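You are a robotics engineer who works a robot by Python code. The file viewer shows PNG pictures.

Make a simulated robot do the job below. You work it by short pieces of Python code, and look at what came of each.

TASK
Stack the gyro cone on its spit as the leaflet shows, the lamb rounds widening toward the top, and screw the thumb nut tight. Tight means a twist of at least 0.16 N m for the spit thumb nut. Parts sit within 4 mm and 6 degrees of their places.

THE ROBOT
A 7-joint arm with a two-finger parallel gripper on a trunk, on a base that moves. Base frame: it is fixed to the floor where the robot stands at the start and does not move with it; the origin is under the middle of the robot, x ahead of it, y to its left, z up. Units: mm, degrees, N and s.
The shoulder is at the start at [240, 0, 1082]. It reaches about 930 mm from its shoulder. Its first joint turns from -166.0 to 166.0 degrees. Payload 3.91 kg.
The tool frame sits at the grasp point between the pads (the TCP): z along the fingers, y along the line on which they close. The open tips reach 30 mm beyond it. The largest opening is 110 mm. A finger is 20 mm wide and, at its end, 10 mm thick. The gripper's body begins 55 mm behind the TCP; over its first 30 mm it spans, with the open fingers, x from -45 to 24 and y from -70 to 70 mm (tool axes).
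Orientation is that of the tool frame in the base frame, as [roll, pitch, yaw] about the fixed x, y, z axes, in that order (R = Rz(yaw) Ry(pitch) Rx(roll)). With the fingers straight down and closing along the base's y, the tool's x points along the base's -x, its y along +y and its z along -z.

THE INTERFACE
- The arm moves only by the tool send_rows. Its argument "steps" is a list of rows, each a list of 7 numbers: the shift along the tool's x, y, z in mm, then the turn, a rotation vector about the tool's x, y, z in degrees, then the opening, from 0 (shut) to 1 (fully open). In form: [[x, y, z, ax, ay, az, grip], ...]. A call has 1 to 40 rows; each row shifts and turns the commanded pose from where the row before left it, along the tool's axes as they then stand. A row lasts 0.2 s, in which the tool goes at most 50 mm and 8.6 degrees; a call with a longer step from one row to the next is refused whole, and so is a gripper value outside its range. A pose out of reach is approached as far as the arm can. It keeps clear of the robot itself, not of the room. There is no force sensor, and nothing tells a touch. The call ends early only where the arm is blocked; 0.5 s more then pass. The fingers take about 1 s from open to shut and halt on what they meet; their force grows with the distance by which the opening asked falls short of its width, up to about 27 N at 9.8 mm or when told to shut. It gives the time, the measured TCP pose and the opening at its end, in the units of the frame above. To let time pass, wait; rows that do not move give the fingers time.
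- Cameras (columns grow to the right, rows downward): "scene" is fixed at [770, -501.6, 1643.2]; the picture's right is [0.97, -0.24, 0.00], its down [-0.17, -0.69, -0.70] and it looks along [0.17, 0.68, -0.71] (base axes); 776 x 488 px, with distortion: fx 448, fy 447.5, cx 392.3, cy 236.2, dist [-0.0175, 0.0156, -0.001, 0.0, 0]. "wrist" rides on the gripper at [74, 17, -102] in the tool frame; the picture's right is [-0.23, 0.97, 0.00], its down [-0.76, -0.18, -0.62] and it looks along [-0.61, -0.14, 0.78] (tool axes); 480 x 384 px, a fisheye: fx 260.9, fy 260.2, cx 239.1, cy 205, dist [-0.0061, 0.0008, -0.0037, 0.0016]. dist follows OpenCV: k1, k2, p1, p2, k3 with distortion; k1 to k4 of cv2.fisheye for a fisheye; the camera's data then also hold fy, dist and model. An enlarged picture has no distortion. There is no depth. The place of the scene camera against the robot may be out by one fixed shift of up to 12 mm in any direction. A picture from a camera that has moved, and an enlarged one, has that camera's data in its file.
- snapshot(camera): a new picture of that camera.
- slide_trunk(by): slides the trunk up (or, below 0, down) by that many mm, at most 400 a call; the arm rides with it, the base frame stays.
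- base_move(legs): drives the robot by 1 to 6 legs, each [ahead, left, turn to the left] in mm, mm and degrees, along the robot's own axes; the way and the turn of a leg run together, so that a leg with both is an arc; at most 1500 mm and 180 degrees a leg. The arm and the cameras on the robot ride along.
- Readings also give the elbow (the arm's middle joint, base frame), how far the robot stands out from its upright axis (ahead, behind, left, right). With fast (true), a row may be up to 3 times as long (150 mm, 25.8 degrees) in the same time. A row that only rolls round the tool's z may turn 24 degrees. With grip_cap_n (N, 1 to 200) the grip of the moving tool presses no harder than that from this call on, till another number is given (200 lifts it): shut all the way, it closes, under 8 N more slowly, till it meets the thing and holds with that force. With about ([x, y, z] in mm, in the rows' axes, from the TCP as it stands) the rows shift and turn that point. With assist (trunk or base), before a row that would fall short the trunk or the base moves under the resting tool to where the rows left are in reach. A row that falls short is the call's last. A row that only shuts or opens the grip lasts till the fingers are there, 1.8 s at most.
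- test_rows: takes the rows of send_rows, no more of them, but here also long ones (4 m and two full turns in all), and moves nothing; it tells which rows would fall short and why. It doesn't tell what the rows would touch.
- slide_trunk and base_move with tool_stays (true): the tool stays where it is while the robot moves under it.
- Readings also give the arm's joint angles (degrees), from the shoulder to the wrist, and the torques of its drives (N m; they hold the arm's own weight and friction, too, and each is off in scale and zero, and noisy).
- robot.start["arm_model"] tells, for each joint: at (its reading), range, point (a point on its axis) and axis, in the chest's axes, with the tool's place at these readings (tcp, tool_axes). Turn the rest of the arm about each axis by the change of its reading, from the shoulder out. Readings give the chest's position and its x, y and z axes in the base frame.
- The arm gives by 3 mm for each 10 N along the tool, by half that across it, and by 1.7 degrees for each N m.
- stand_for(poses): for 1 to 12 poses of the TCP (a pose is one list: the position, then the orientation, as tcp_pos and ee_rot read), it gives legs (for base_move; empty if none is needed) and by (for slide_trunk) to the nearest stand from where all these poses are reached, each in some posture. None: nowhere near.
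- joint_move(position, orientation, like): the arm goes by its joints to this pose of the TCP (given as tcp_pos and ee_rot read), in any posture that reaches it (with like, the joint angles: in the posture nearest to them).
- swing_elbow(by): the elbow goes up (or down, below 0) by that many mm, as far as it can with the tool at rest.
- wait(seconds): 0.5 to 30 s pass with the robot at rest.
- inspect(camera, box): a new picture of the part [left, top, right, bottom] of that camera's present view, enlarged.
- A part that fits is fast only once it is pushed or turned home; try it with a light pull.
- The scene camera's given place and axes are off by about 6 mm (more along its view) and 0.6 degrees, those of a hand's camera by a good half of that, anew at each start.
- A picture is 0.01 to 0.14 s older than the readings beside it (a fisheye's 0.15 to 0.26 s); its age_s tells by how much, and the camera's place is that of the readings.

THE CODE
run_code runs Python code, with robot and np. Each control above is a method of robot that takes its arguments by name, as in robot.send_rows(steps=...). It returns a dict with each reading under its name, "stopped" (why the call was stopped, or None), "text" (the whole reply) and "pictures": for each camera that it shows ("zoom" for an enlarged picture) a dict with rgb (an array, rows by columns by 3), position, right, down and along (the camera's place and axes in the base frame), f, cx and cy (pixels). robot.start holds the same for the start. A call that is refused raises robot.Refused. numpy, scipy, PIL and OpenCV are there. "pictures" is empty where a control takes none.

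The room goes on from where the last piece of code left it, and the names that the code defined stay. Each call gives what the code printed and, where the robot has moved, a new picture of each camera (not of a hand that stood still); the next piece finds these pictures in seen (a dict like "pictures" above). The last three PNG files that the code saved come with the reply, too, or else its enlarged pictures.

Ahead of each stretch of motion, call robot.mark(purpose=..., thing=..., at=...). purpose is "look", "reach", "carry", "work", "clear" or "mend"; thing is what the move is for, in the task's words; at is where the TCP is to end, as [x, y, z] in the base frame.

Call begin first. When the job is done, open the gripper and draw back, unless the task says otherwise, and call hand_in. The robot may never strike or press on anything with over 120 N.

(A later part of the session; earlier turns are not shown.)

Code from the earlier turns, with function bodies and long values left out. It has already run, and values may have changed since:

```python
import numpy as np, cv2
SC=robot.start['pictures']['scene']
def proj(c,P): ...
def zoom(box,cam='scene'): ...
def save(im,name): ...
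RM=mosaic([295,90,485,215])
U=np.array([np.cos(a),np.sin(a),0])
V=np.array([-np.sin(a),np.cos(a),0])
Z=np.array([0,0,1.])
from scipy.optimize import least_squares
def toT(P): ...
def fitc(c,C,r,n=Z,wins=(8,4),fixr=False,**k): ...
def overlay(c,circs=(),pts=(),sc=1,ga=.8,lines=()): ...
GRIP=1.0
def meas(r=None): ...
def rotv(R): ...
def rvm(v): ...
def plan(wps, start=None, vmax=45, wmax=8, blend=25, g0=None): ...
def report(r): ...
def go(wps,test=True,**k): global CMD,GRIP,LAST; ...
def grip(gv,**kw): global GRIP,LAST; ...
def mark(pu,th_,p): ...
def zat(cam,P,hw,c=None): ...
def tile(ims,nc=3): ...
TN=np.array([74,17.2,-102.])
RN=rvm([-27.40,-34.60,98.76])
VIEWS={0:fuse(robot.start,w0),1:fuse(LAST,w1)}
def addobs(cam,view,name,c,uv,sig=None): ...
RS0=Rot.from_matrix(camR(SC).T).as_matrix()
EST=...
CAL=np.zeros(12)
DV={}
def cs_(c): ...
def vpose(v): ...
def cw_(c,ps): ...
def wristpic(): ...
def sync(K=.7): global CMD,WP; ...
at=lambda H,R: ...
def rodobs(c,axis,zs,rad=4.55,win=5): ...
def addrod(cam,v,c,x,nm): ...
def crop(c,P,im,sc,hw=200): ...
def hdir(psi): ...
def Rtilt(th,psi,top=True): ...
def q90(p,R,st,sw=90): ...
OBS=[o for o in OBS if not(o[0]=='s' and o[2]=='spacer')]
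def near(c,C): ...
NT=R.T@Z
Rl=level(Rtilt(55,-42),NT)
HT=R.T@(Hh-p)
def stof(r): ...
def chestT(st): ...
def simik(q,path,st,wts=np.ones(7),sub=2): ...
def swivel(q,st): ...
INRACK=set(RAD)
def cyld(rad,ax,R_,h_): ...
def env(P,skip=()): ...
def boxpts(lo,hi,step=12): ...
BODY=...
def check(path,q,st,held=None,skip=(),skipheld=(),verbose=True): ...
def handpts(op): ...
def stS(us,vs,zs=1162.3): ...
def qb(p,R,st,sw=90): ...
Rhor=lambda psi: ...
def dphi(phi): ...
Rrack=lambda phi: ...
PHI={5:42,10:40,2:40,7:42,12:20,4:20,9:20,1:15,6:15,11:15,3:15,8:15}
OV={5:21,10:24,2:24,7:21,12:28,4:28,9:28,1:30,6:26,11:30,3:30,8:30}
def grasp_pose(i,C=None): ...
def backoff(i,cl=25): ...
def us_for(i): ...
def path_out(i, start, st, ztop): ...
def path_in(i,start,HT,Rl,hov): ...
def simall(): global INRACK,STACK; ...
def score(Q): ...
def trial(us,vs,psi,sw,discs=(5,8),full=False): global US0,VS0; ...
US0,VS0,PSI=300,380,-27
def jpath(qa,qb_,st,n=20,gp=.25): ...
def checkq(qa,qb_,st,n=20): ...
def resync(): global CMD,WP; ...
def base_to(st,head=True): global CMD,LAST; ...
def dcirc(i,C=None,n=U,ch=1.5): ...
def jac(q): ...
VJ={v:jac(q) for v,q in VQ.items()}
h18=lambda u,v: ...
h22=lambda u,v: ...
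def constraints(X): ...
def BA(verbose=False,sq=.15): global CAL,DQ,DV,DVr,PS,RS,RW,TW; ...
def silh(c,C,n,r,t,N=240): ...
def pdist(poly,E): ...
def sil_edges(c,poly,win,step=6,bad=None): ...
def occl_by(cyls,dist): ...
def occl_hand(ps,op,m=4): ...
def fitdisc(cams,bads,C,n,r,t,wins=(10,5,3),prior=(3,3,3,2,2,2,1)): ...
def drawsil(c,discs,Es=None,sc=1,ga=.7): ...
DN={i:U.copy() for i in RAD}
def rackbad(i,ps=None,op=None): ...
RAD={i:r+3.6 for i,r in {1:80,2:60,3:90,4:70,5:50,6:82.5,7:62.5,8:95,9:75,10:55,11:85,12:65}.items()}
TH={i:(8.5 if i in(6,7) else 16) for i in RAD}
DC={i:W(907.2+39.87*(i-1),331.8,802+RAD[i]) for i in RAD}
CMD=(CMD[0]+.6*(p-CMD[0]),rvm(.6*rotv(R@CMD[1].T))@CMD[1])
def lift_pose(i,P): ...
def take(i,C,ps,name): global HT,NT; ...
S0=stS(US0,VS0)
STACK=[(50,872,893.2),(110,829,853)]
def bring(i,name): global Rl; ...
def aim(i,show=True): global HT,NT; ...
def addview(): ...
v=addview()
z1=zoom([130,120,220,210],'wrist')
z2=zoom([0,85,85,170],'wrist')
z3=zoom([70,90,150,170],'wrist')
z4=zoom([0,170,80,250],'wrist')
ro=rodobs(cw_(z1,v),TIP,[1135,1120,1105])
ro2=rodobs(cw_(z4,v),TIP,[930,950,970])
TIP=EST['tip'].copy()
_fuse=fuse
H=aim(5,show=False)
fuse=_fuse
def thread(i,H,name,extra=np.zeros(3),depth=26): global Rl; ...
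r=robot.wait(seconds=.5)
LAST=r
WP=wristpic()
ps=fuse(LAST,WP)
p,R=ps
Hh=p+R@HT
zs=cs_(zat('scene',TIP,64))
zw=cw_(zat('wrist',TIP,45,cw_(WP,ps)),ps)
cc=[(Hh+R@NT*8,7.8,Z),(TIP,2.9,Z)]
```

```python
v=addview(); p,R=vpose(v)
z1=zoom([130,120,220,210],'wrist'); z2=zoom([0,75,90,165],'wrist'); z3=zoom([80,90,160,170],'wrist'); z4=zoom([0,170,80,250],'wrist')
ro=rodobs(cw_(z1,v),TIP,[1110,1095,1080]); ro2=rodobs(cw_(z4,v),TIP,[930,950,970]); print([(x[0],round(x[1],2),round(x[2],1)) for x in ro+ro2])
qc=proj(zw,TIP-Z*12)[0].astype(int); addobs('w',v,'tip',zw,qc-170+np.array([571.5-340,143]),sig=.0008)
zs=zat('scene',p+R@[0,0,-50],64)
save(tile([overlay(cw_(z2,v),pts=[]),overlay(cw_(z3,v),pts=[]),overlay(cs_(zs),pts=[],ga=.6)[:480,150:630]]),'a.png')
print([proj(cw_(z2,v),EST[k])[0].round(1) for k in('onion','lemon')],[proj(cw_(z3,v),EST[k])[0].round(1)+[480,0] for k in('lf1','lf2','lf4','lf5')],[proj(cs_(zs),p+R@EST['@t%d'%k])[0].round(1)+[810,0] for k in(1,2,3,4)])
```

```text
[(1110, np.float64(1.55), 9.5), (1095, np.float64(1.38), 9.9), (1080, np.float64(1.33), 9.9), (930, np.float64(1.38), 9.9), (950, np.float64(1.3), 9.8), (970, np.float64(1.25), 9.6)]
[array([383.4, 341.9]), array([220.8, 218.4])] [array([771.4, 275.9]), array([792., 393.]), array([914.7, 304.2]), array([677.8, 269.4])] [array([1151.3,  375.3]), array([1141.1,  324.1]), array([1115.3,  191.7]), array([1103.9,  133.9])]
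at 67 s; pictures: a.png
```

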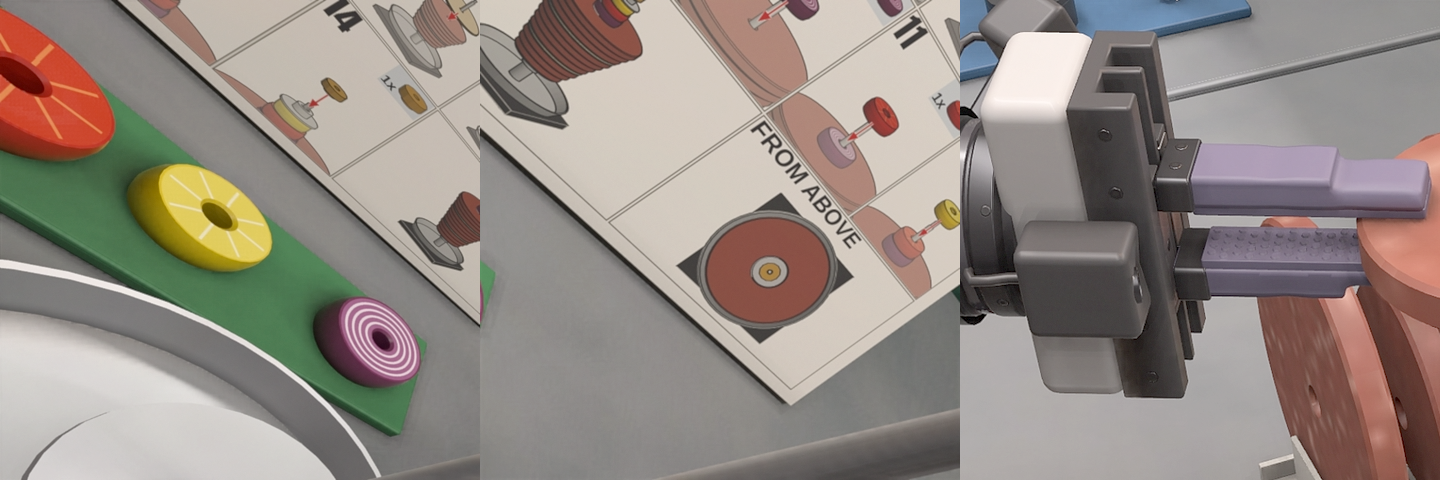

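```python
addobs('w',v,'onion',z2,(381,338.5),sig=.001); addobs('w',v,'lemon',z2,(217.5,214),sig=.001)
for nm,b_ in (('lf1',(769.5,271.5)),('lf2',(790.5,389)),('lf4',(913,300)),('lf5',(676,265))): addobs('w',v,nm,z3,(b_[0]-480,b_[1]),sig=.0008)
for nm,b_ in (('@t1',(1153,376)),('@t3',(1116,193)),('@t4',(1105,135))): addobs('s',v,nm,zs,(b_[0]-810,b_[1]))
addrod('w',v,z1,ro[1],'rod14a'); addrod('w',v,z4,ro2[1],'rod14b')
# stale wrist views get poses of their own with a looser prior
SIGV={}
for k,o in enumerate(OBS):
    if o[0]=='w' and o[1] in range(1,14) and o[2][0]!='@':
        OBS[k]=(o[0],o[1]-100,*o[2:]); VIEWS[o[1]-100]=VIEWS[o[1]]; VJ[o[1]-100]=VJ[o[1]]; SIGV[o[1]-100]=[1.6,1.6,1.6]+[.4 if o[1] in(12,13) else .12]*3
import inspect as _i
def BA():
    global CAL,DV,TW,RW,PS,RS
    names=sorted({o[2] for o in OBS}); vs=sorted(VIEWS); nv=len(vs); ni={n:i for i,n in enumerate(names)}; vi={v:i for i,v in enumerate(vs)}
    x0=np.r_[CAL,np.zeros(6*nv),np.concatenate([np.array(EST[n],float) for n in names])]
    P0=np.array([VIEWS[v][0] for v in vs]); R0s=np.array([VIEWS[v][1] for v in vs]); SV=np.array([SIGV.get(v,[.6,.6,.6,.06,.06,.06]) for v in vs])
    oi=np.array([ni[o[2]] for o in OBS]); ov=np.array([vi.get(o[1],0) for o in OBS]); isS=np.array([o[0]=='s' for o in OBS]); isT=np.array([o[2][0]=='@' for o in OBS]); D=np.array([o[3] for o in OBS]); SG=np.array([o[4] for o in OBS])
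    def un(x): return SC['position']+x[:3],rvm(x[3:6])@RS0,TN+x[6:9],rvm(x[9:12])@RN,x[12:12+6*nv].reshape(-1,6),x[12+6*nv:].reshape(-1,3)
    def fn(x):
        PS,RS,TW,RW,dv,X=un(x); pv=(P0+dv[:,:3])[ov]; Rv=(rvm(dv[:,3:])@R0s)[ov]; P=X[oi]
        Pw=np.where(isT[:,None],pv+np.einsum('nij,nj->ni',Rv,P),P); Pt=np.einsum('nji,nj->ni',Rv,Pw-pv)
        e=np.where(isS[:,None],(Pw-PS)@RS,(Pt-TW)@RW); e/=np.linalg.norm(e,axis=1,keepdims=True)
        return np.r_[((e-D)/SG[:,None]).ravel(),x[:3]/9,x[3:6]/.5,x[6:9]/3,x[9:12]/.3,(dv/SV).ravel(),constraints(dict(zip(names,X)))]
    s=least_squares(fn,x0,x_scale='jac',method='lm')
    PS,RS,TW,RW,dv,X=un(s.x); CAL=s.x[:12]; DV=dict(zip(vs,dv)); EST.update(dict(zip(names,X)))
    e=np.linalg.norm(s.fun[:3*len(OBS)].reshape(-1,3),axis=1)
    print('cal',CAL,'cost',round(s.cost,1),'big',[(o[0],o[1],o[2],round(float(x),1)) for o,x in zip(OBS,e) if x>2])
BA(); dT=EST['tip']-TIP; TIP=EST['tip'].copy(); FOOT=EST['spitfoot'].copy(); cr=cs_(RM); print(DV[v],toT(TIP),toT(FOOT),'h8',toT(EST['h8']))
_plan=plan
def plan(wps,still=0,**k):
    o=_plan(wps,**k); return o+[o[-1]]*still
fuse=lambda r,c:vpose(v)
H=aim(5,show=False); fuse=_fuse
ZTOP=FOOT[2]+64.3
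def lower(i,H,name):
    d=TIP-H; d[2]=0; P1=CMD[0]+d*.8; dz=H[2]-(ZTOP+10.8+2+TH[i]/2)
    wp=[(P1-Z*12,CMD[1],0,20),(P1-Z*(dz-14),CMD[1],0,42),(P1-Z*dz,CMD[1],0,12)]
    _,m,b=check(plan(wp),LAST['joint angles'],stof(LAST),(HT,NT,RAD[i],TH[i]),skipheld=('spit',))
    go(wp,still=1); sync(.3)
    ps=fuse(LAST,WP); p,R=ps; Hh=p+R@HT; print('   hole',toT(Hh-TIP)[:2],'gap under round',round(Hh[2]-TH[i]/2-ZTOP,1))
    zs=cs_(zat('scene',Hh,64)); zw=cw_(zat('wrist',p+R@[0,-10,30],50,cw_(WP,ps)),ps)
    save(tile([overlay(zs,[(Hh+Z*TH[i]/2,7.8,Z)],ga=.7),overlay(zw,[(np.array([*TIP[:2],ZTOP]),STACK[-1][0] if len(STACK)>2 else 50,Z)],ga=.7)]),'a.png')
lower(5,H,'')
```

```text
cal [ -0.43  -4.06 -10.59   0.08  -0.37  -0.07   3.39  -0.58  -2.5   -0.21   0.19   0.12] cost 22.5 big [('s', None, 'tip', 2.4)]
[-0.03 -0.87 -0.    0.03  0.02 -0.02] [ 907.51   58.41 1156.55] [907.37  58.31 829.35] h8 [1179.44  333.29  900.6 ]
   hole r 7.8 e 0.20 hole-tip [ -1.04  -3.11 -14.3 ] via outline [ -1.06  -3.19 -14.44] outline [ -0.83  -2.67 -14.44] tilt [-0.1 -0.2] r,t 53.6 16.4 rod lat 0.08
   n 9 marg [116.  48.  42.  27. 124.  54. 160.] |J6|min 49.0 step 7.0 sw 66 q [-48.  54. 105. 106.  40. -49.  -2.] {'arm': (39, 'stack', 8), 'body': (7, 'stack', 8), 'fing': (2, 'stack', 8), 'held': (13, 'stack', 8)}
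t 69.3 stopped None | uvz [853.8  86.1 916.3] err [-0.3 -0.9  2.1] rot err [-0.07  0.07  0.08] open 15.5
   q [-47.5, 55.1, 104.4, 106.5, 39.1, -49.0, -2.0] elbow [556. 521. 952.] tq [0.38, 8.1, -9.65, 4.36, 1.04, -0.1, -0.04]
   fused-cmd [-0.1 -0.6  1.8] [-0.01 -0.01  0.07]
   hole [ 0.03 -0.49] gap under round 14.6
at 69 s; pictures: scene, wrist, a.png
```

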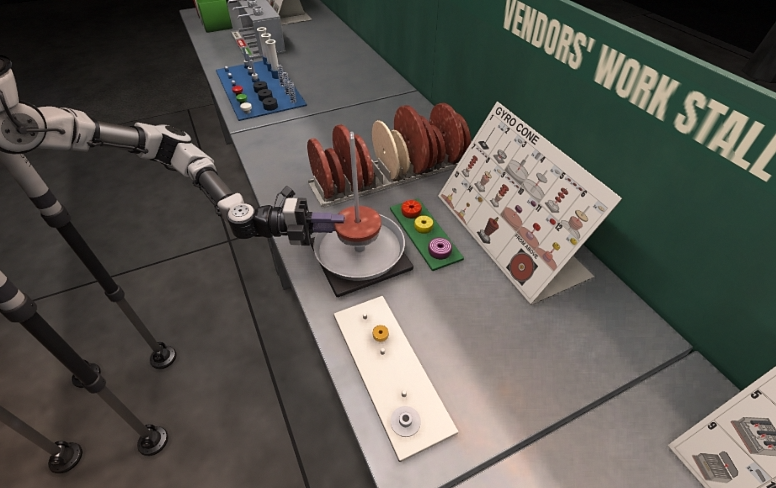

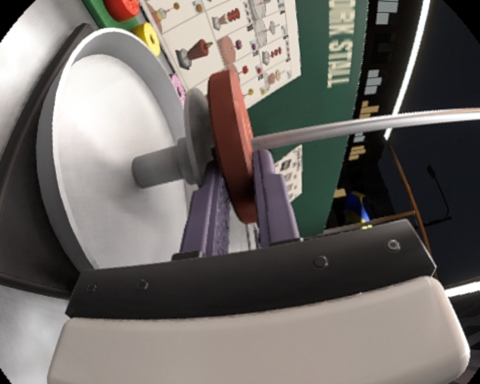

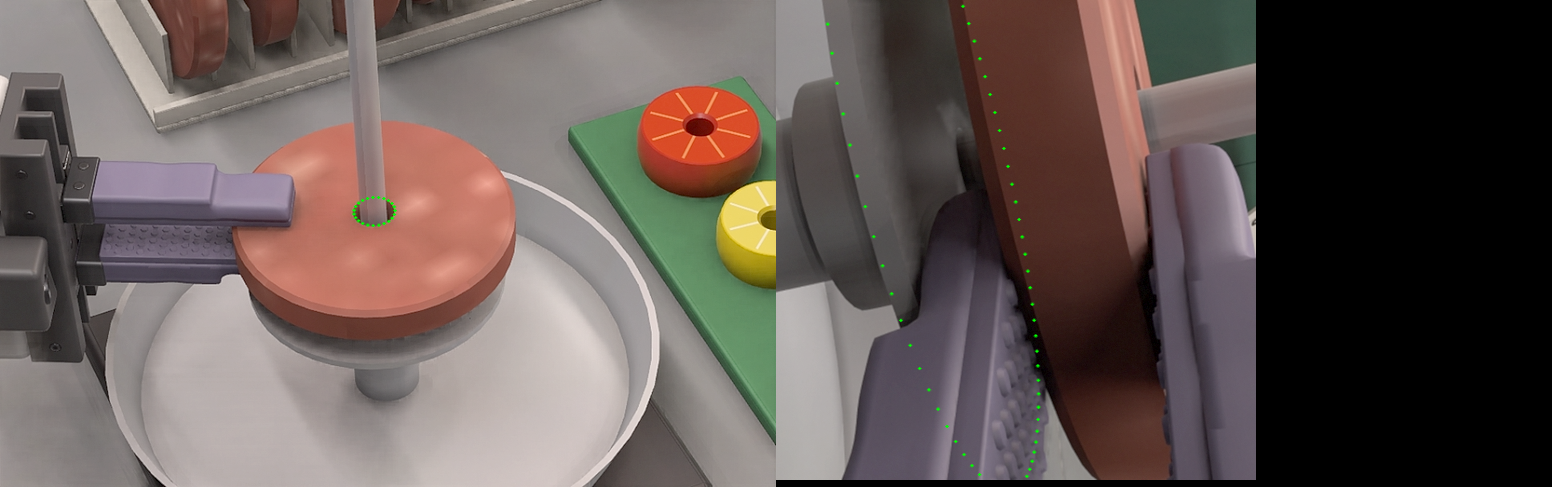

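```python
k=[j for j,o in enumerate(OBS) if o[:3]==('w',14,'tip')][0]; o=OBS.pop(k)
print(qc)
zt_={'f':zw['f']}
# rebuild the mark with the clipped crop origin
d_old=o[3]; f_=None
```

```text
[147 280]
at 69 s; pictures: none, as the robot has not moved
```

```python
f_=zat('wrist',(264,142),45)['f']; dn=d_old/d_old[2]+[23/f_,0,0]; OBS.append((*o[:3],dn/np.linalg.norm(dn),o[4])); print(f_)
BA(); TIP=EST['tip'].copy(); FOOT=EST['spitfoot'].copy(); cr=cs_(RM); print(DV[14],toT(TIP),toT(FOOT),'h8',toT(EST['h8']))
ZTOP=FOOT[2]+64.3
def path_out(i,start,du):
    p,R=start; P,Rg=grasp_pose(i); pre=P-Rg[:,2]*backoff(i)-U*du; p1=p-R[:,2]*42
    Rm=lambda s:R@rvm(rotv(R.T@Rg)*s)
    mid=np.array([*(p1-R[:,2]*15+V*55)[:2],max(p[2]+40,1040)])
    mid2=mid+(pre-mid)*.6; mid2[2]=max(mid[2],pre[2])+25
    return [(p1,R,None,14),(mid,Rm(.2),None),(mid2,Rm(.75),None),(pre,Rg,(TH[i]+7.5)/110,30)]
STACK.append((RAD[5],ZTOP,ZTOP+16))
for _i in (10,):
    wp=path_out(_i,CMD,us_for(_i)-US0); check(plan(wp,g0=.2),LAST['joint angles'],stof(LAST),skip=('stack',))
```

```text
1250.6
cal [-0.47 -3.03 -9.31  0.01 -0.35 -0.07  2.85 -0.67 -2.89 -0.23  0.24  0.07] cost 14.9 big []
[-0.1  -0.52 -0.38 -0.01  0.01 -0.01] [ 906.86   57.97 1159.19] [906.9   58.03 830.09] h8 [1179.    333.15  900.75]
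   n 19 marg [90. 23. 38. 15. 35. 36. 95.] |J6|min 31.0 step 23.0 sw 90 q [ -67.   90.   90.   73. -129.  -79.   77.] {'arm': (41, 'stack', 0), 'body': (9, 'stack', 0), 'fing': (28, 'spit', 0)}
at 69 s; pictures: 307_zoom.png
```

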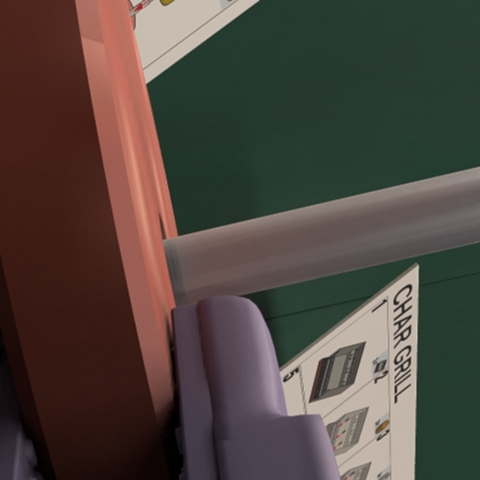

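```python
def path_out(i,start,du,zm=1080,rm=.1,r2=.7):
    p,R=start; P,Rg=grasp_pose(i); pre=P-Rg[:,2]*backoff(i)-U*du; p1=p-R[:,2]*(OVH+16)
    Rm=lambda s:R@rvm(rotv(R.T@Rg)*s)
    mid=np.array([*(p1-R[:,2]*12+V*45)[:2],max(p[2]+30,zm)])
    mid2=mid+(pre-mid)*.6; mid2[2]=max(mid[2]-20,pre[2]+25)
    return [(p1,R,None,14),(mid,Rm(rm),None),(mid2,Rm(r2),None),(pre,Rg,(TH[i]+7.5)/110,30)]
def next_disc(i,name,prev):
    global OVH
    OVH=OV[prev]; Si=stS(us_for(i),VS0); x,y,_=LAST['robot x, y, heading']; stN=stof(LAST)
    du=us_for(i)-US0; best=None; g0=(TH[prev]+7)/110
    for zm,rm,r2 in ((1040,.2,.75),(1080,.1,.7),(1120,.1,.6),(1120,.25,.8),(1080,0,.5),(1150,.1,.7),(1040,.3,.9),(1160,.3,.9)):
        wp=path_out(i,CMD,du,zm,rm,r2); pa=plan(wp,g0=g0); Q=simik(LAST['joint angles'],pa,stN); sw=swivel(Q[-1],stN)
        c=max(abs(sw-80)-4,0)+max(0,20-score(Q))+len(pa)*.4
        if best is None or c<best[0]: best=(c,wp,(zm,rm,r2))
    wp=best[1]; print('  path',best[2]); _,m,b=check(plan(wp,g0=g0),LAST['joint angles'],stN,skip=('stack',))
    assert m.min()>3 and min(v[0] for v in b.values())>6
    mark('clear','lamb round' if prev not in(6,7) else 'fat disc',wp[0][0]); grip(g0)
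    P,Rg=grasp_pose(i); mark('reach',name,P); go(wp)
    if du>0: base_to(Si)
    else: sync(.5)
    return approach(i,name)
def approach(i,name):
    P,Rg=grasp_pose(i); op=(TH[i]+7.5)/110; s=(P-CMD[0])@Rg[:,2]; s1=OV[i]+8
    wp=[(P-Rg[:,2]*(s-min(25,(s-s1)*.5)),Rg,op,22),(P-Rg[:,2]*s1,Rg,op,30)]
    _,m,b=check(plan(wp+[(P,Rg,op)]),LAST['joint angles'],stof(LAST),skip=('d%d'%i,)); assert min(v[0] for v in b.values())>2
    go(wp,still=1); sync(.3)
    ps=fuse(LAST,WP); zz=cw_(zat('wrist',(238,112),88),ps); zr=cs_(zat('scene',DC[i],64))
    bw=rackbad(i,ps,LAST['opening'])
    (C,n,r_,t_),Es,e=fitdisc([zr,zz],[bw,bw],DC[i],DN[i],RAD[i],TH[i],wins=(12,5,3),prior=(3,1.5,1.5,1,1,1.5,.4))
    print('   disc',i,'shift',toT(C-DC[i]),'lean',np.degrees(toT(n)[1:]).round(1),'r,t',round(r_,1),round(t_,1),'(model',RAD[i],') e',round(e,2),[len(E) for E in Es],'in tool',ps[1].T@(C-ps[0]))
    zk=cs_(zat('scene',np.array([*TIP[:2],ZTOP]),64))
    save(tile([drawsil(zz,[(C,n,r_,t_)]),overlay(zk,[(np.array([*TIP[:2],ZTOP]),STACK[-1][0]-2,Z)],ga=.7)[:480,148:628]]),'a.png')
    d=dphi(PHI[i]); Cg=C+U*((-(d*(RAD[i]-OV[i]/2))@n)/(U@n))  # plane's place at the pinch
    return Cg,ps
ZTOP+=16
C,ps=next_disc(10,'lamb round 2',5)
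```

```text
path (1040, 0.3, 0.9)
   n 19 marg [94. 31. 39. 18. 40. 33. 97.] |J6|min 40.0 step 18.0 sw 84 q [ -67.   86.   86.   73. -124.  -82.   75.] {'arm': (42, 'stack', 0), 'body': (10, 'stack', 0), 'fing': (27, 'd1', 14)}
t 70.6 stopped None | uvz [853.7  86.1 916.3] err [-0.4 -0.7  1.6] rot err [-0.09 -0.02  0.05] open 22.3
   q [-47.5, 55.0, 104.4, 106.4, 39.2, -48.9, -2.1] elbow [556. 521. 952.] tq [-0.25, 7.49, -7.71, 3.93, 0.66, 0.01, -0.11]
t 74.9 stopped None | uvz [ 888.1  450.8 1002.1] err [-1.9  0.4  0.1] rot err [-0.05 -0.24 -0.16] open 23.0
   q [-66.9, 87.1, 87.0, 72.4, -125.0, -80.6, 75.9] elbow [ 535.  655. 1150.] tq [-0.31, 13.42, -9.43, 1.38, -0.51, 0.1, -0.15]
base [343.8, 509.3, 0.3] aim [345.4 508.7]
t 77.5 stopped None | uvz [1263.9  458.4 1002.7] err [2.2 0.4 0.7] rot err [-0.05 -0.25 -0.16] open 23.0
   q [-66.9, 87.1, 87.0, 72.5, -124.9, -80.5, 75.7] elbow [ 907.  661. 1150.] tq [-0.01, 12.61, -9.79, 0.55, -0.67, 0.12, -0.16]
   n 6 marg [97. 37. 54. 70. 39. 35. 96.] |J6|min 70.0 step 3.0 sw 86 q [ -62.   80.   93.   76. -119.  -70.   72.] {'arm': (28, 'd11', 5), 'body': (8, 'd11', 5), 'fing': (5, 'd11', 3)}
t 79.7 stopped None | uvz [1264.1  394.3  937.6] err [-2.   0.4  3. ] rot err [ 0.03 -0.15  0.18] open 23.0
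   q [-63.3, 81.2, 90.2, 76.1, -119.3, -72.7, 72.4] elbow [ 921.  644. 1112.] tq [0.17, 12.18, -9.92, 1.65, -0.67, 0.1, -0.07]
   fused-cmd [-1.1  0.7  2.1] [ 0.02 -0.14  0.17]
   disc 10 shift [-0.63  0.14  1.06] lean [-0.4 -0.2] r,t 59.6 16.3 (model 58.6 ) e 0.45 [40, 106] in tool [ 0.27  0.12 97.79]
at 80 s; pictures: scene, wrist, a.png
```

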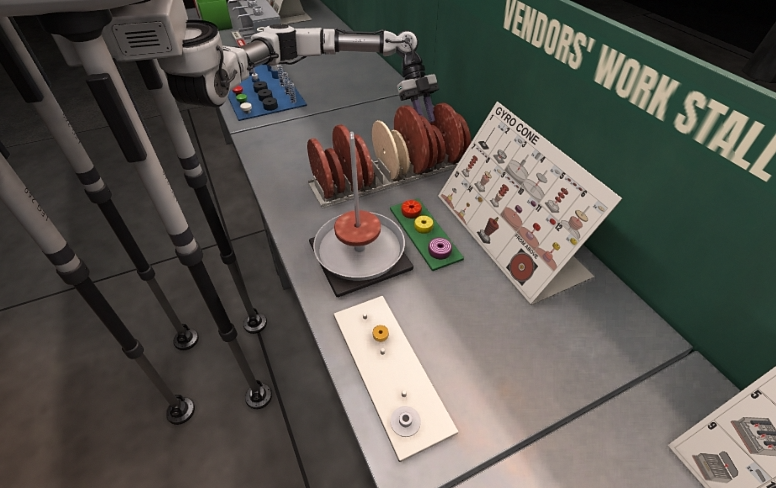

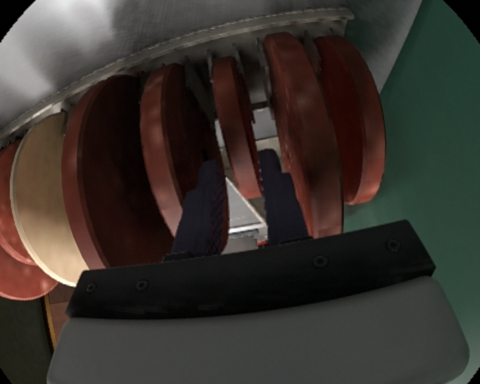

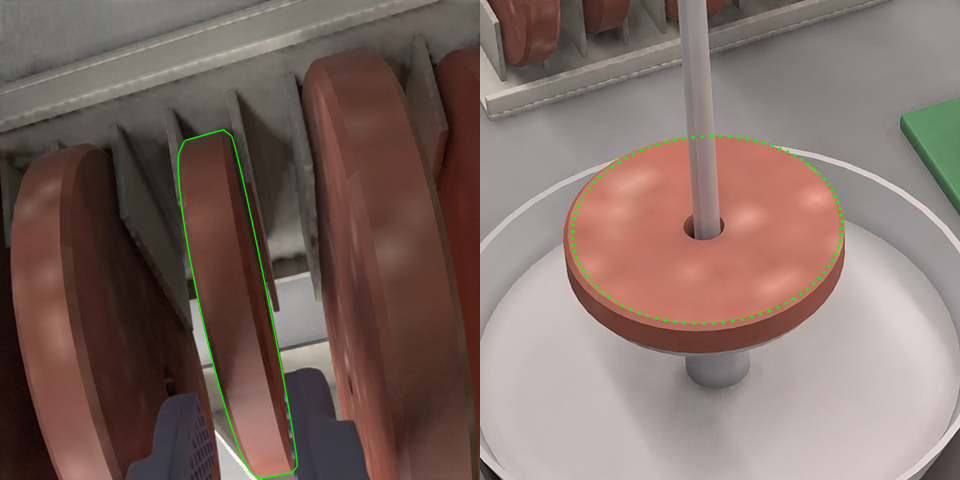

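```python
def bring(i,name):
    global Rl
    Rl=Rhor(PSI); hov=TIP+Z*(TH[i]/2+10)
    mark('carry',name,np.array([*TIP[:2],ZTOP+12+TH[i]/2])-Rl@HT)
    x,y,_=LAST['robot x, y, heading']
    if np.hypot(x-S0[0],y-S0[1])>25: base_to(S0)
    wp=path_in(i,CMD,HT,Rl,hov)
    _,m,b=check(plan(wp),LAST['joint angles'],stof(LAST),(HT,NT,RAD[i],TH[i]),skipheld=('rack',))
    assert m.min()>3 and min(v[0] for v in b.values())>7
    go(wp,still=1); sync(.3); return aim(i)
def report(r):
    p,R=meas(r)
    print('t',r['t'],r['stopped'] or '','uvz',toT(p).round(1),'err',toT(p-CMD[0]).round(1),rotv(R@CMD[1].T).round(1),'open',r['opening'],'q',np.round(r['joint angles']).astype(int))
def sync(K=.7):
    global CMD,WP
    WP=wristpic(); p,R=fuse(LAST,WP)
    CMD=(CMD[0]+K*(p-CMD[0]),rvm(K*rotv(R@CMD[1].T))@CMD[1])
take(10,C,ps,'lamb round 2'); H=bring(10,'lamb round 2')
```

```text
t 80.8  uvz [1265.9  372.5  910. ] err [-0.6 -0.4  0.3] [ 0.  -0.2  0.2] open 23.0 q [ -62   79   92   76 -118  -70   72]
t 81.5  uvz [1265.9  372.4  910. ] err [-0.7 -0.5  0.3] [ 0.  -0.2  0.2] open 15.5 q [ -62   79   92   76 -118  -70   72]
   HT [-0.31 -0.83 63.  ]
   n 8 marg [102.  28.  55.  69.  35.  32. 100.] |J6|min 70.0 step 3.0 sw 85 q [ -61.   96.   80.   75. -129.  -83.   62.] {'arm': (29, 'd11', 0), 'body': (10, 'd11', 0), 'fing': (9, 'd11', 2), 'held': (23, 'd11', 0)}
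t 83.6  uvz [1265.7  372.7 1131. ] err [-0.7 -0.2  2.1] [ 0.1 -0.1  0.2] open 15.5 q [ -61   97   80   75 -130  -82   62]
base [-14.1, 433.8, 1.1] aim [-22.9 432.8]
t 86.3  uvz [ 897.1  376.6 1130.8] err [-3.8 -6.1  1.3] [ 0.1  0.  -0.2] open 15.5 q [ -60   97   80   75 -130  -82   62]
   n 16 marg [ 93.  14.  58.  20.  35.  34. 111.] |J6|min 35.0 step 18.0 sw 91 q [-42.  92.  89. 122.  -2. -63.  -0.] {'arm': (127, 'spit', 15), 'body': (113, 'spit', 15), 'fing': (28, 'spit', 15), 'held': (13, 'spit', 14)}
t 90.1  uvz [ 849.    86.8 1178.3] err [-1.8 -0.   1.1] [-0.  -0.  -0.2] open 15.5 q [-42  92  88 121  -3 -63   1]
   hole r 7.8 e 0.23 hole-tip [-0.8   1.38 19.1 ] via outline [-0.99  0.75 19.41] outline [-0.81  1.17 19.41] tilt [-0.3  0.2] r,t 58.8 16.1 rod lat -0.32
at 90 s; pictures: scene, wrist, a.png
```

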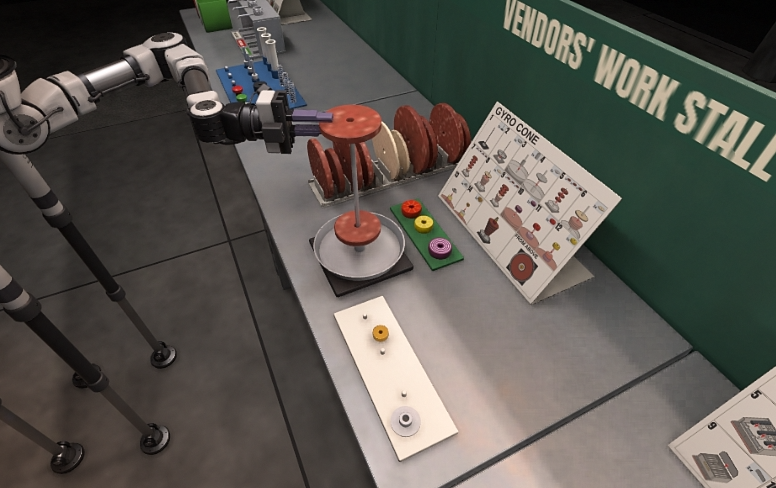

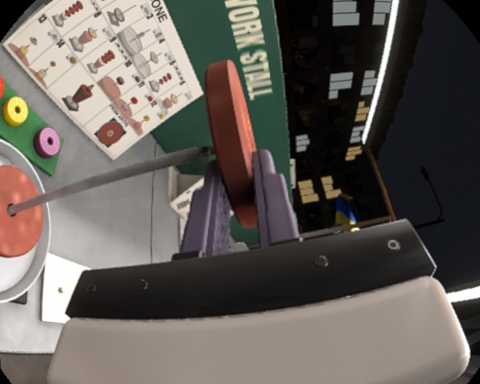

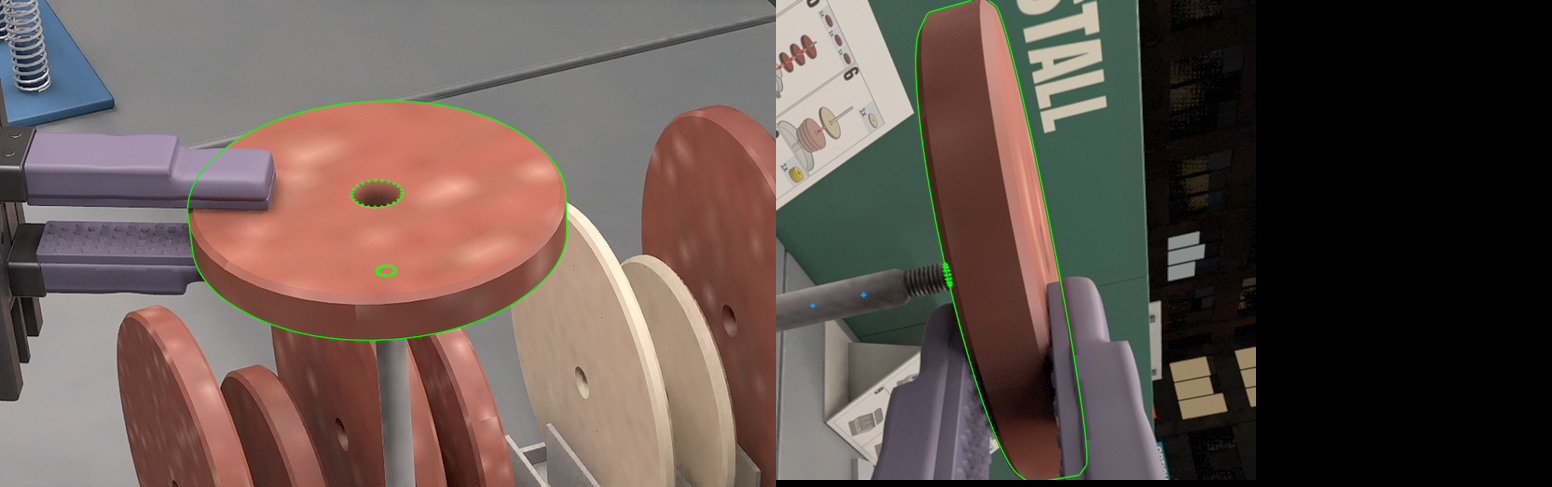

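```python
def put(i,H):
    p,R=fuse(LAST,WP); d=TIP-H; d[2]=0
    assert np.linalg.norm(d)<6 and 7<H[2]-TIP[2]-TH[i]/2<16
    n=R@NT; Rc=rvm(np.degrees(np.cross(n,Z))*.7); R2=Rc@CMD[1]; P1=CMD[0]+CMD[1]@HT+d-R2@HT
    dz=H[2]-(ZTOP+10.8+3+TH[i]/2); z1=H[2]-TIP[2]+14
    wp=[(P1-Z*4,R2,0,7),(P1-Z*z1,R2,0,13)]+([(P1-Z*(dz-14),R2,0,42)] if dz-14>z1+5 else [])+[(P1-Z*dz,R2,0,12)]
    _,m,b=check(plan(wp),LAST['joint angles'],stof(LAST),(HT,NT,RAD[i],TH[i]),skipheld=('spit',),verbose=False); assert m.min()>3
    go(wp); sync(.3)
    ps=fuse(LAST,WP); p,R=ps; Hh=p+R@HT; print('   hole',toT(Hh-TIP)[:2],'gap under round',round(Hh[2]-TH[i]/2-ZTOP,1))
    zs=cs_(zat('scene',Hh,64))
    Ch,rh,E,e=fitc(zs,Hh+Z*TH[i]/2,7.8,Z,wins=(8,3),mask=lambda q:q@V<2); print('   seen hole - expected',toT(Ch-Hh)[:2],round(rh,1))
    save(overlay(zs,[(Hh+Z*TH[i]/2,7.8,Z)],ga=.7)[60:420,60:700],'a.png')
def stacked(i):
    global ZTOP
    STACK.append((RAD[i],ZTOP,ZTOP+TH[i])); ZTOP+=TH[i]
put(10,H)
```

```text
t 93.1  uvz [851.5  86.9 930.3] err [ 0.  1. -1.] [ 0.  -0.1 -0. ] open 15.5 q [-42  67 110 109  35 -58 -12]
   hole [1.88 0.81] gap under round 12.7
   seen hole - expected [-1.3   0.16] 7.8
at 93 s; pictures: scene, wrist, a.png
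```

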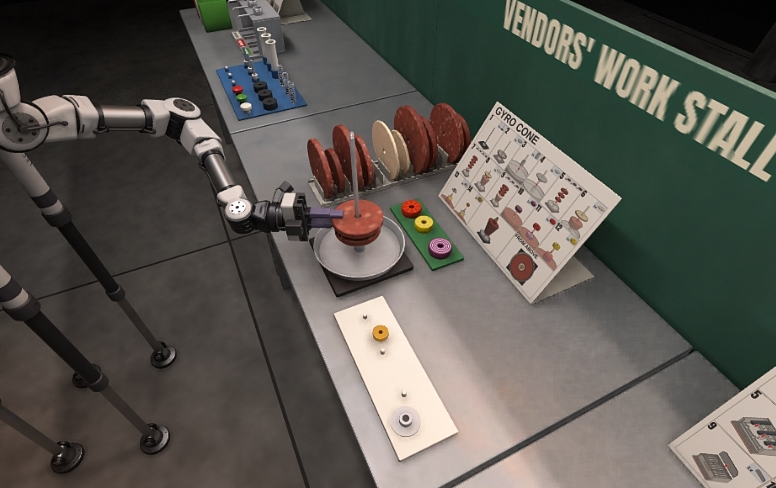

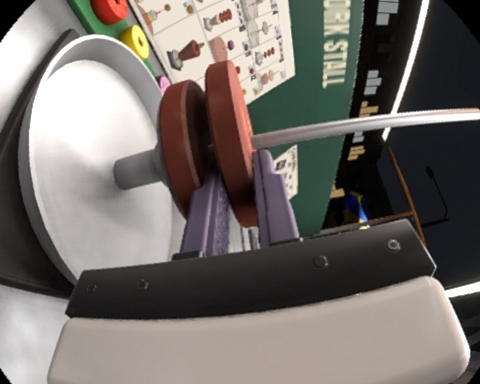

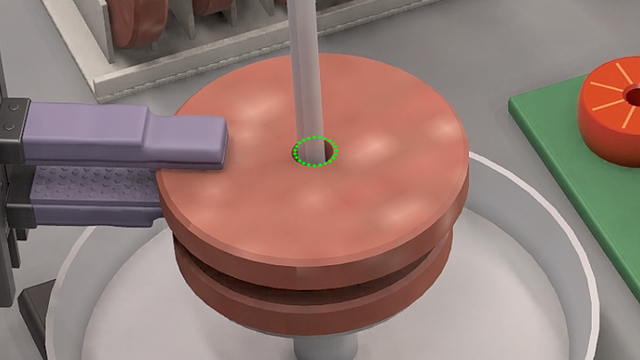

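```python
def path_out(i,start,du,zm=1080,rm=.1,r2=.7,vo=45,uo=0,up=0,z2=25):
    p,R=start; P,Rg=grasp_pose(i); pre=P-Rg[:,2]*backoff(i)-U*du; p=p+Z*up; p1=p-R[:,2]*(OVH+16)
    Rm=lambda s:R@rvm(rotv(R.T@Rg)*s)
    mid=np.array([*(p1-R[:,2]*12+V*vo+U*uo)[:2],max(p[2]+20,zm)])
    mid2=mid+(pre-mid)*.6; mid2[2]=max(mid[2]-20,pre[2]+z2)
    return [(p,R,None,max(up,.01)/2.5),(p1,R,None,14),(mid,Rm(rm),None),(mid2,Rm(r2),None),(pre,Rg,(TH[i]+7.5)/110,30)]
def next_disc(i,name,prev,dry=False):
    global OVH,GRIP
    OVH=OV[prev]; Si=stS(us_for(i),VS0); stN=stof(LAST)
    du=us_for(i)-US0; g0=(TH[prev]+7)/110; p,R=fuse(LAST,WP)
    up=max(.3,16-((p+R@HT)[2]-TH[prev]/2-STACK[-1][1])); cand=[]
    for zm in (990,1050,1110):
      for rm,r2 in ((.15,.7),(.35,.9),(.55,1.)):
        for vo,uo in ((45,0),(30,-25),(90,-10)):
            wp=path_out(i,CMD,du,zm,rm,r2,vo,uo,up); pa=plan(wp,g0=g0); Q=simik(LAST['joint angles'],pa,stN); sw=swivel(Q[-1],stN)
            cand.append((max(abs(sw-76)-3,0)+max(0,15-score(Q))*1.5+len(pa)*.5,wp,(zm,rm,r2,vo,uo)))
    for c,wp,par in sorted(cand,key=lambda x:x[0]):
        q,m,b=check(plan(wp,g0=g0)[6:],LAST['joint angles'],stN,verbose=False)
        if m.min()>3 and min(v[0] for v in b.values())>6 and min(v[0] for v in b.values() if v[1]!='stack' or v[2]>2 or 0 )>18 if any(v[1]!='stack' or v[2]>2 for v in b.values()) else True: break
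    print('  path',par,'up',round(up,1)); _,m,b=check(plan(wp,g0=g0),LAST['joint angles'],stN,skip=('stack',))
    assert m.min()>3 and min(v[0] for v in b.values())>6
    if dry: return
    P,Rg=grasp_pose(i); GRIP=g0
    mark('clear','lamb round' if prev not in(6,7) else 'fat disc',wp[1][0])
    pa=plan(wp); k=min(range(len(pa)),key=lambda k:np.linalg.norm(pa[k][0]-wp[1][0]))
    mark('reach',name,P); go(wp)
    if du>0: base_to(Si)
    else: sync(.5)
    return approach(i,name)
stacked(10)
next_disc(2,'lamb round 3',10,dry=True)
```

```text
path (1110, 0.15, 0.7, 90, -10) up 3.3
   n 23 marg [ 92. -30. -31.  10.  74.  40. 113.] |J6|min 21.0 step 58.0 sw 178 q [-27. 117. 178.  58. -38.  75. -59.] {'arm': (52, 'stack', 0), 'body': (24, 'stack', 0), 'fing': (13, 'd3', 22)}
Traceback (most recent call last):
  File "code74", line 32, in <module>
    next_disc(2,'lamb round 3',10,dry=True)
    ~~~~~~~~~^^^^^^^^^^^^^^^^^^^^^^^^^^^^^^
  File "code74", line 22, in next_disc
    assert m.min()>3 and min(v[0] for v in b.values())>6
           ^^^^^^^^^^^^^^^^^^^^^^^^^^^^^^^^^^^^^^^^^^^^^
AssertionError
at 93 s; pictures: none, as the robot has not moved
```

```python
def backoff(i,cl=25):
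    P,R=grasp_pose(i); pts_=np.r_[handpts(26),BODY]@R.T
    for s in range(45,200,5):
        Q=toT(P-R[:,2]*s+pts_)
        if all((np.hypot(Q[:,1]-331.8,Q[:,2]-DC[j][2])-RAD[j]).min()>cl for j in INRACK if j<=i+1): return s
i=2; stN=stof(LAST); print(swivel(np.array(LAST['joint angles']),stN)); OVH=24
for zm in (990,1110):
  for rm,r2 in ((.15,.7),(.55,1.)):
    for vo,uo in ((45,0),(30,-25),(90,-10)):
        pa=plan(path_out(i,CMD,0,zm,rm,r2,vo,uo,3),g0=.2); Q=simik(LAST['joint angles'],pa,stN); print((zm,rm,r2,vo,uo),len(pa),round(swivel(Q[-1],stN)),round(score(Q)),np.abs(Q[:,5]).min().round())
```

```text
81.72924767093279
(990, 0.15, 0.7, 45, 0) 20 172 -24 2.0
(990, 0.15, 0.7, 30, -25) 20 174 -26 4.0
(990, 0.15, 0.7, 90, -10) 20 166 -18 8.0
(990, 0.55, 1.0, 45, 0) 23 92 16 26.0
(990, 0.55, 1.0, 30, -25) 23 89 19 34.0
(990, 0.55, 1.0, 90, -10) 23 98 2 12.0
(1110, 0.15, 0.7, 45, 0) 23 93 13 26.0
(1110, 0.15, 0.7, 30, -25) 23 88 11 35.0
(1110, 0.15, 0.7, 90, -10) 23 170 -24 10.0
(1110, 0.55, 1.0, 45, 0) 24 82 19 45.0
(1110, 0.55, 1.0, 30, -25) 24 78 17 51.0
(1110, 0.55, 1.0, 90, -10) 24 87 16 37.0
at 93 s; pictures: none, as the robot has not moved
```

```python
def next_disc(i,name,prev):
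    global OVH,GRIP
    OVH=OV[prev]; Si=stS(us_for(i),VS0); stN=stof(LAST)
    du=us_for(i)-US0; g0=(TH[prev]+7)/110; p,R=fuse(LAST,WP)
    up=max(.3,16-((p+R@HT)[2]-TH[prev]/2-STACK[-1][1])); cand=[]
    for zm in (1040,1080,1120):
      for rm,r2 in ((.25,.8),(.4,.9),(.55,1.)):
        for vo,uo in ((45,0),(30,-25)):
            wp=path_out(i,CMD,du,zm,rm,r2,vo,uo,up); pa=plan(wp,g0=g0); Q=simik(LAST['joint angles'],pa,stN); sw=swivel(Q[-1],stN)
            cand.append((max(abs(sw-76)-3,0)+max(0,15-score(Q))*1.5+len(pa)*.5,wp,(zm,rm,r2,vo,uo)))
    for c,wp,par in sorted(cand,key=lambda x:x[0]):
        pa=plan(wp,g0=g0); k=min(range(len(pa)),key=lambda k:np.linalg.norm(pa[k][0]-wp[1][0]))
        q,m,b=check(pa[k+1:],simik(LAST['joint angles'],pa[:k+1],stN)[-1],stN,verbose=False)
        if m.min()>5 and min(v[0] for v in b.values())>12: break
    else: raise RuntimeError('no path')
    print('  path',par,'up',round(up,1),'sw',round(swivel(q,stN)),'marg',m.min().round(),b)
    P,Rg=grasp_pose(i); GRIP=g0
    mark('reach',name,P); go(wp)
    if du>0: base_to(Si)
    else: sync(.5)
    return approach(i,name)
C,ps=next_disc(2,'lamb round 3',10)
```

```text
path (1120, 0.55, 1.0, 30, -25) up 3.3 sw 77 marg 17.0 {'arm': (113, 'stack', 0), 'body': (81, 'stack', 0), 'fing': (24, 'stack', 0)}
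t 98.7  uvz [949.1 443.8 998.1] err [ 2.  -0.2 -1.3] [ 0.  -0.2 -0.1] open 23.6 q [ -54   82   78   55 -116  -88   79]
   n 5 marg [109.  42.  65.  55.  48.  28.  94.] |J6|min 78.0 step 3.0 sw 76 q [ -52.   76.   82.   61. -112.  -78.   76.] {'arm': (28, 'd3', 4), 'body': (8, 'd3', 4), 'fing': (5, 'd1', 3)}
t 100.8  uvz [946.4 400.  944.3] err [-0.7  2.9  0.9] [ 0.1 -0.1 -0. ] open 23.6 q [ -53   78   80   59 -113  -82   77]
   disc 2 shift [-0.34  0.93 -0.69] lean [-0.2 -0.3] r,t 64.4 15.9 (model 63.6 ) e 0.46 [53, 109] in tool [  0.21  -0.86 102.9 ]
at 101 s; pictures: scene, wrist, a.png
```

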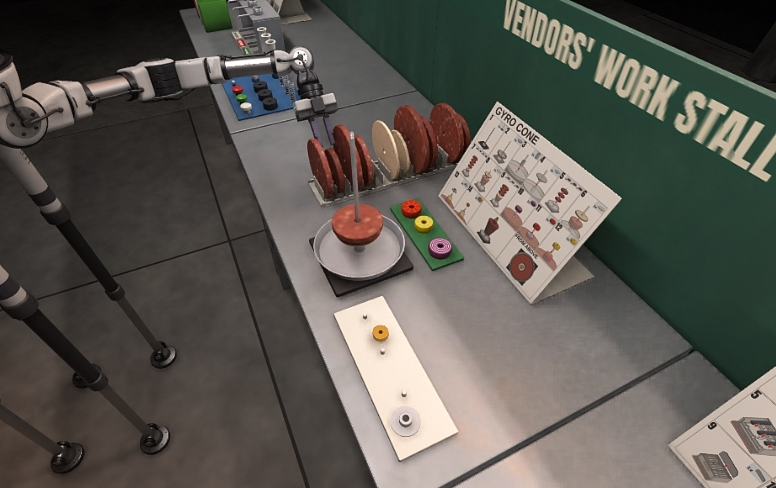

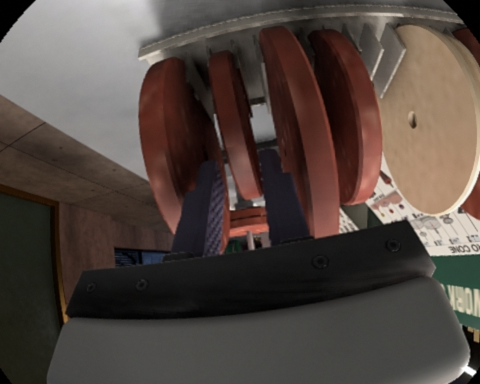

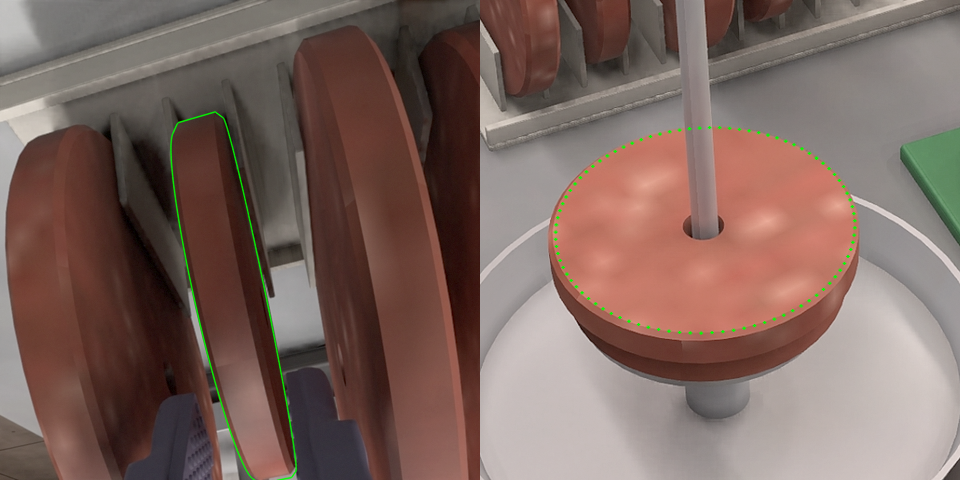

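```python
def lift_pose(i,P):
    top=max([DC[j][2]+RAD[j] for j in INRACK if j<=i+1]+[850]); return P+Z*(top+20-802)
take(2,C,ps,'lamb round 3'); H=bring(2,'lamb round 3')
```

```text
t 102.1  uvz [946.5 373.7 919.4] err [-0.4 -2.7  1.5] [ 0.1 -0.1 -0. ] open 23.6 q [ -52   75   81   60 -111  -79   76]
t 102.9  uvz [946.4 373.8 919.2] err [-0.5 -2.6  1.3] [-0.4 -0.1 -0. ] open 15.2 q [ -52   75   80   60 -111  -79   76]
   HT [ 2.79  0.46 68.39]
   n 7 marg [112.  33.  67.  58.  45.  24.  97.] |J6|min 79.0 step 4.0 sw 75 q [ -50.   91.   72.   60. -119.  -91.   65.] {'arm': (32, 'd3', 0), 'body': (13, 'd3', 0), 'fing': (9, 'd1', 1), 'held': (24, 'd1', 4)}
t 105.5  uvz [ 946.6  377.2 1126.4] err [-0.2  1.3  1.1] [0.  0.  0.1] open 15.1 q [ -50   91   70   58 -118  -92   65]
   n 16 marg [100.  31.  65.  21.  46.  25. 108.] |J6|min 50.0 step 15.0 sw 78 q [-41.  81.  82. 123.  -2. -65.  13.] {'arm': (132, 'spit', 15), 'body': (118, 'spit', 15), 'fing': (33, 'spit', 15), 'held': (14, 'spit', 14)}
t 109.1  uvz [ 844.9   84.4 1175.6] err [ 0.2 -2.1 -1.6] [ 0.1  0.2 -0. ] open 15.1 q [-41  83  83 122  -2 -64  11]
   hole r 7.8 e 0.00 hole-tip [-1.7  -3.71 16.55] via outline [-1.85 -4.02 16.69] outline [-1.64 -3.62 16.68] tilt [ 0.5 -0.1] r,t 63.8 16.1 rod lat 0.06
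at 109 s; pictures: scene, wrist, a.png
```

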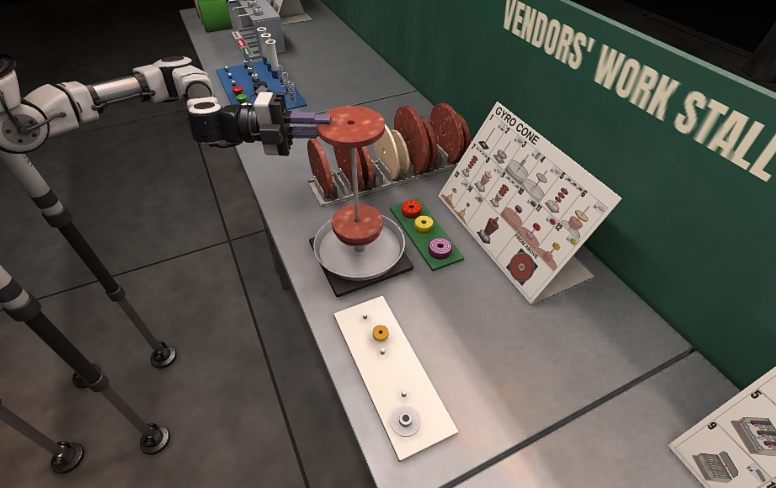

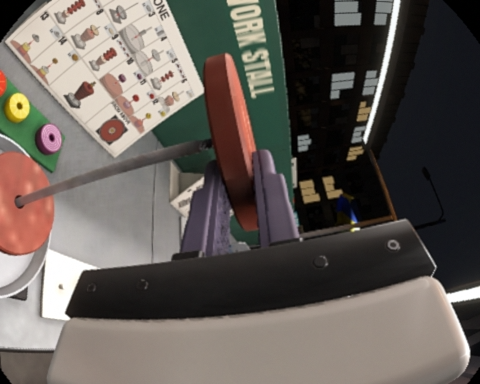

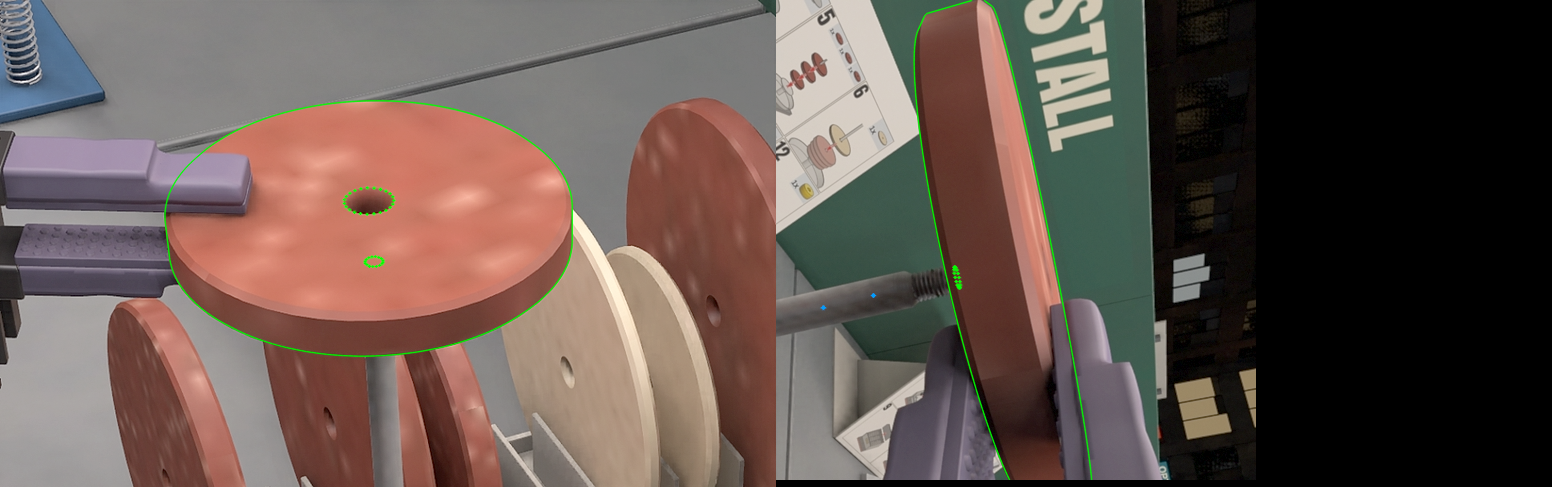

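```python
def put(i,H):
    p,R=fuse(LAST,WP); d=TIP-(H-.5*(p-CMD[0])); d[2]=0
    assert np.linalg.norm(d)<7 and 6<H[2]-TIP[2]-TH[i]/2<16
    n=R@NT; Rc=rvm(np.degrees(np.cross(n,Z))*.7); R2=Rc@CMD[1]; P1=CMD[0]+CMD[1]@HT+d-R2@HT
    dz=H[2]-(ZTOP+10.8+3+TH[i]/2); z1=H[2]-TIP[2]+14
    wp=[(P1-Z*2,R2,0,3.5),(P1-Z*z1,R2,0,12)]+([(P1-Z*(dz-14),R2,0,42)] if dz-14>z1+5 else [])+[(P1-Z*dz,R2,0,12)]
    _,m,b=check(plan(wp),LAST['joint angles'],stof(LAST),(HT,NT,RAD[i],TH[i]),skipheld=('spit',),verbose=False); assert m.min()>3
    go(wp); sync(.3)
    ps=fuse(LAST,WP); p,R=ps; Hh=p+R@HT
    zs=cs_(zat('scene',Hh,64))
    Ch,rh,E,e=fitc(zs,Hh+Z*TH[i]/2,7.8,Z,wins=(8,3),mask=lambda q:q@V<2); print('   hole',toT(Hh-TIP)[:2],'seen',toT(Ch-TIP)[:2],'r',round(rh,1),'gap under round',round(Hh[2]-TH[i]/2-ZTOP,1))
    save(overlay(zs,[(Hh+Z*TH[i]/2,7.8,Z)],ga=.7)[90:400,100:680],'b.png')
    assert np.linalg.norm((Ch-TIP)[:2])<4.5 and 7<rh<8.5 and e<.5
    stacked(i)
put(2,H); C,ps=next_disc(7,'small fat disc',2)
```

```text
t 111.9  uvz [846.6  88.1 948.6] err [-0.3 -0.6 -0.2] [ 0.1  0.2 -0. ] open 15.1 q [-46  61 105 112  34 -54  -2]
   hole [0.65 0.86] seen [ 0.42 -0.58] r 7.8 gap under round 14.2
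  path (1080, 0.4, 0.9, 45, 0) up 1.8 sw 78 marg 16.0 {'arm': (120, 'stack', 0), 'body': (91, 'stack', 0), 'fing': (21, 'stack', 0)}
t 116.9  uvz [ 889.4  453.7 1002.1] err [-0.6  1.4  0.2] [0.2 0.2 0. ] open 16.4 q [ -67   82   81   74 -120  -84   73]
base [221.7, 476.5, -0.0] aim [227.5 484.4]
t 119.0  uvz [1134.5  437.6 1002.4] err [4.1 6.7 0.5] [0.2 0.3 0.1] open 16.4 q [ -67   83   81   74 -120  -84   73]
   n 5 marg [98. 42. 61. 69. 44. 31. 98.] |J6|min 76.0 step 3.0 sw 78 q [ -62.   77.   86.   73. -116.  -76.   73.] {'arm': (28, 'd8', 4), 'body': (7, 'd8', 4), 'fing': (10, 'd8', 2)}
t 121.0  uvz [1145.3  402.2  945.6] err [-0.4  0.8  0.1] [ 0.2  0.3 -0.3] open 16.4 q [ -64   78   84   73 -117  -78   73]
   disc 7 shift [0.15 0.04 0.53] lean [-0.3 -0.4] r,t 67.3 8.7 (model 66.1 ) e 0.44 [51, 100] in tool [ -0.63   1.08 103.88]
at 121 s; pictures: scene, wrist, b.png, a.png
```

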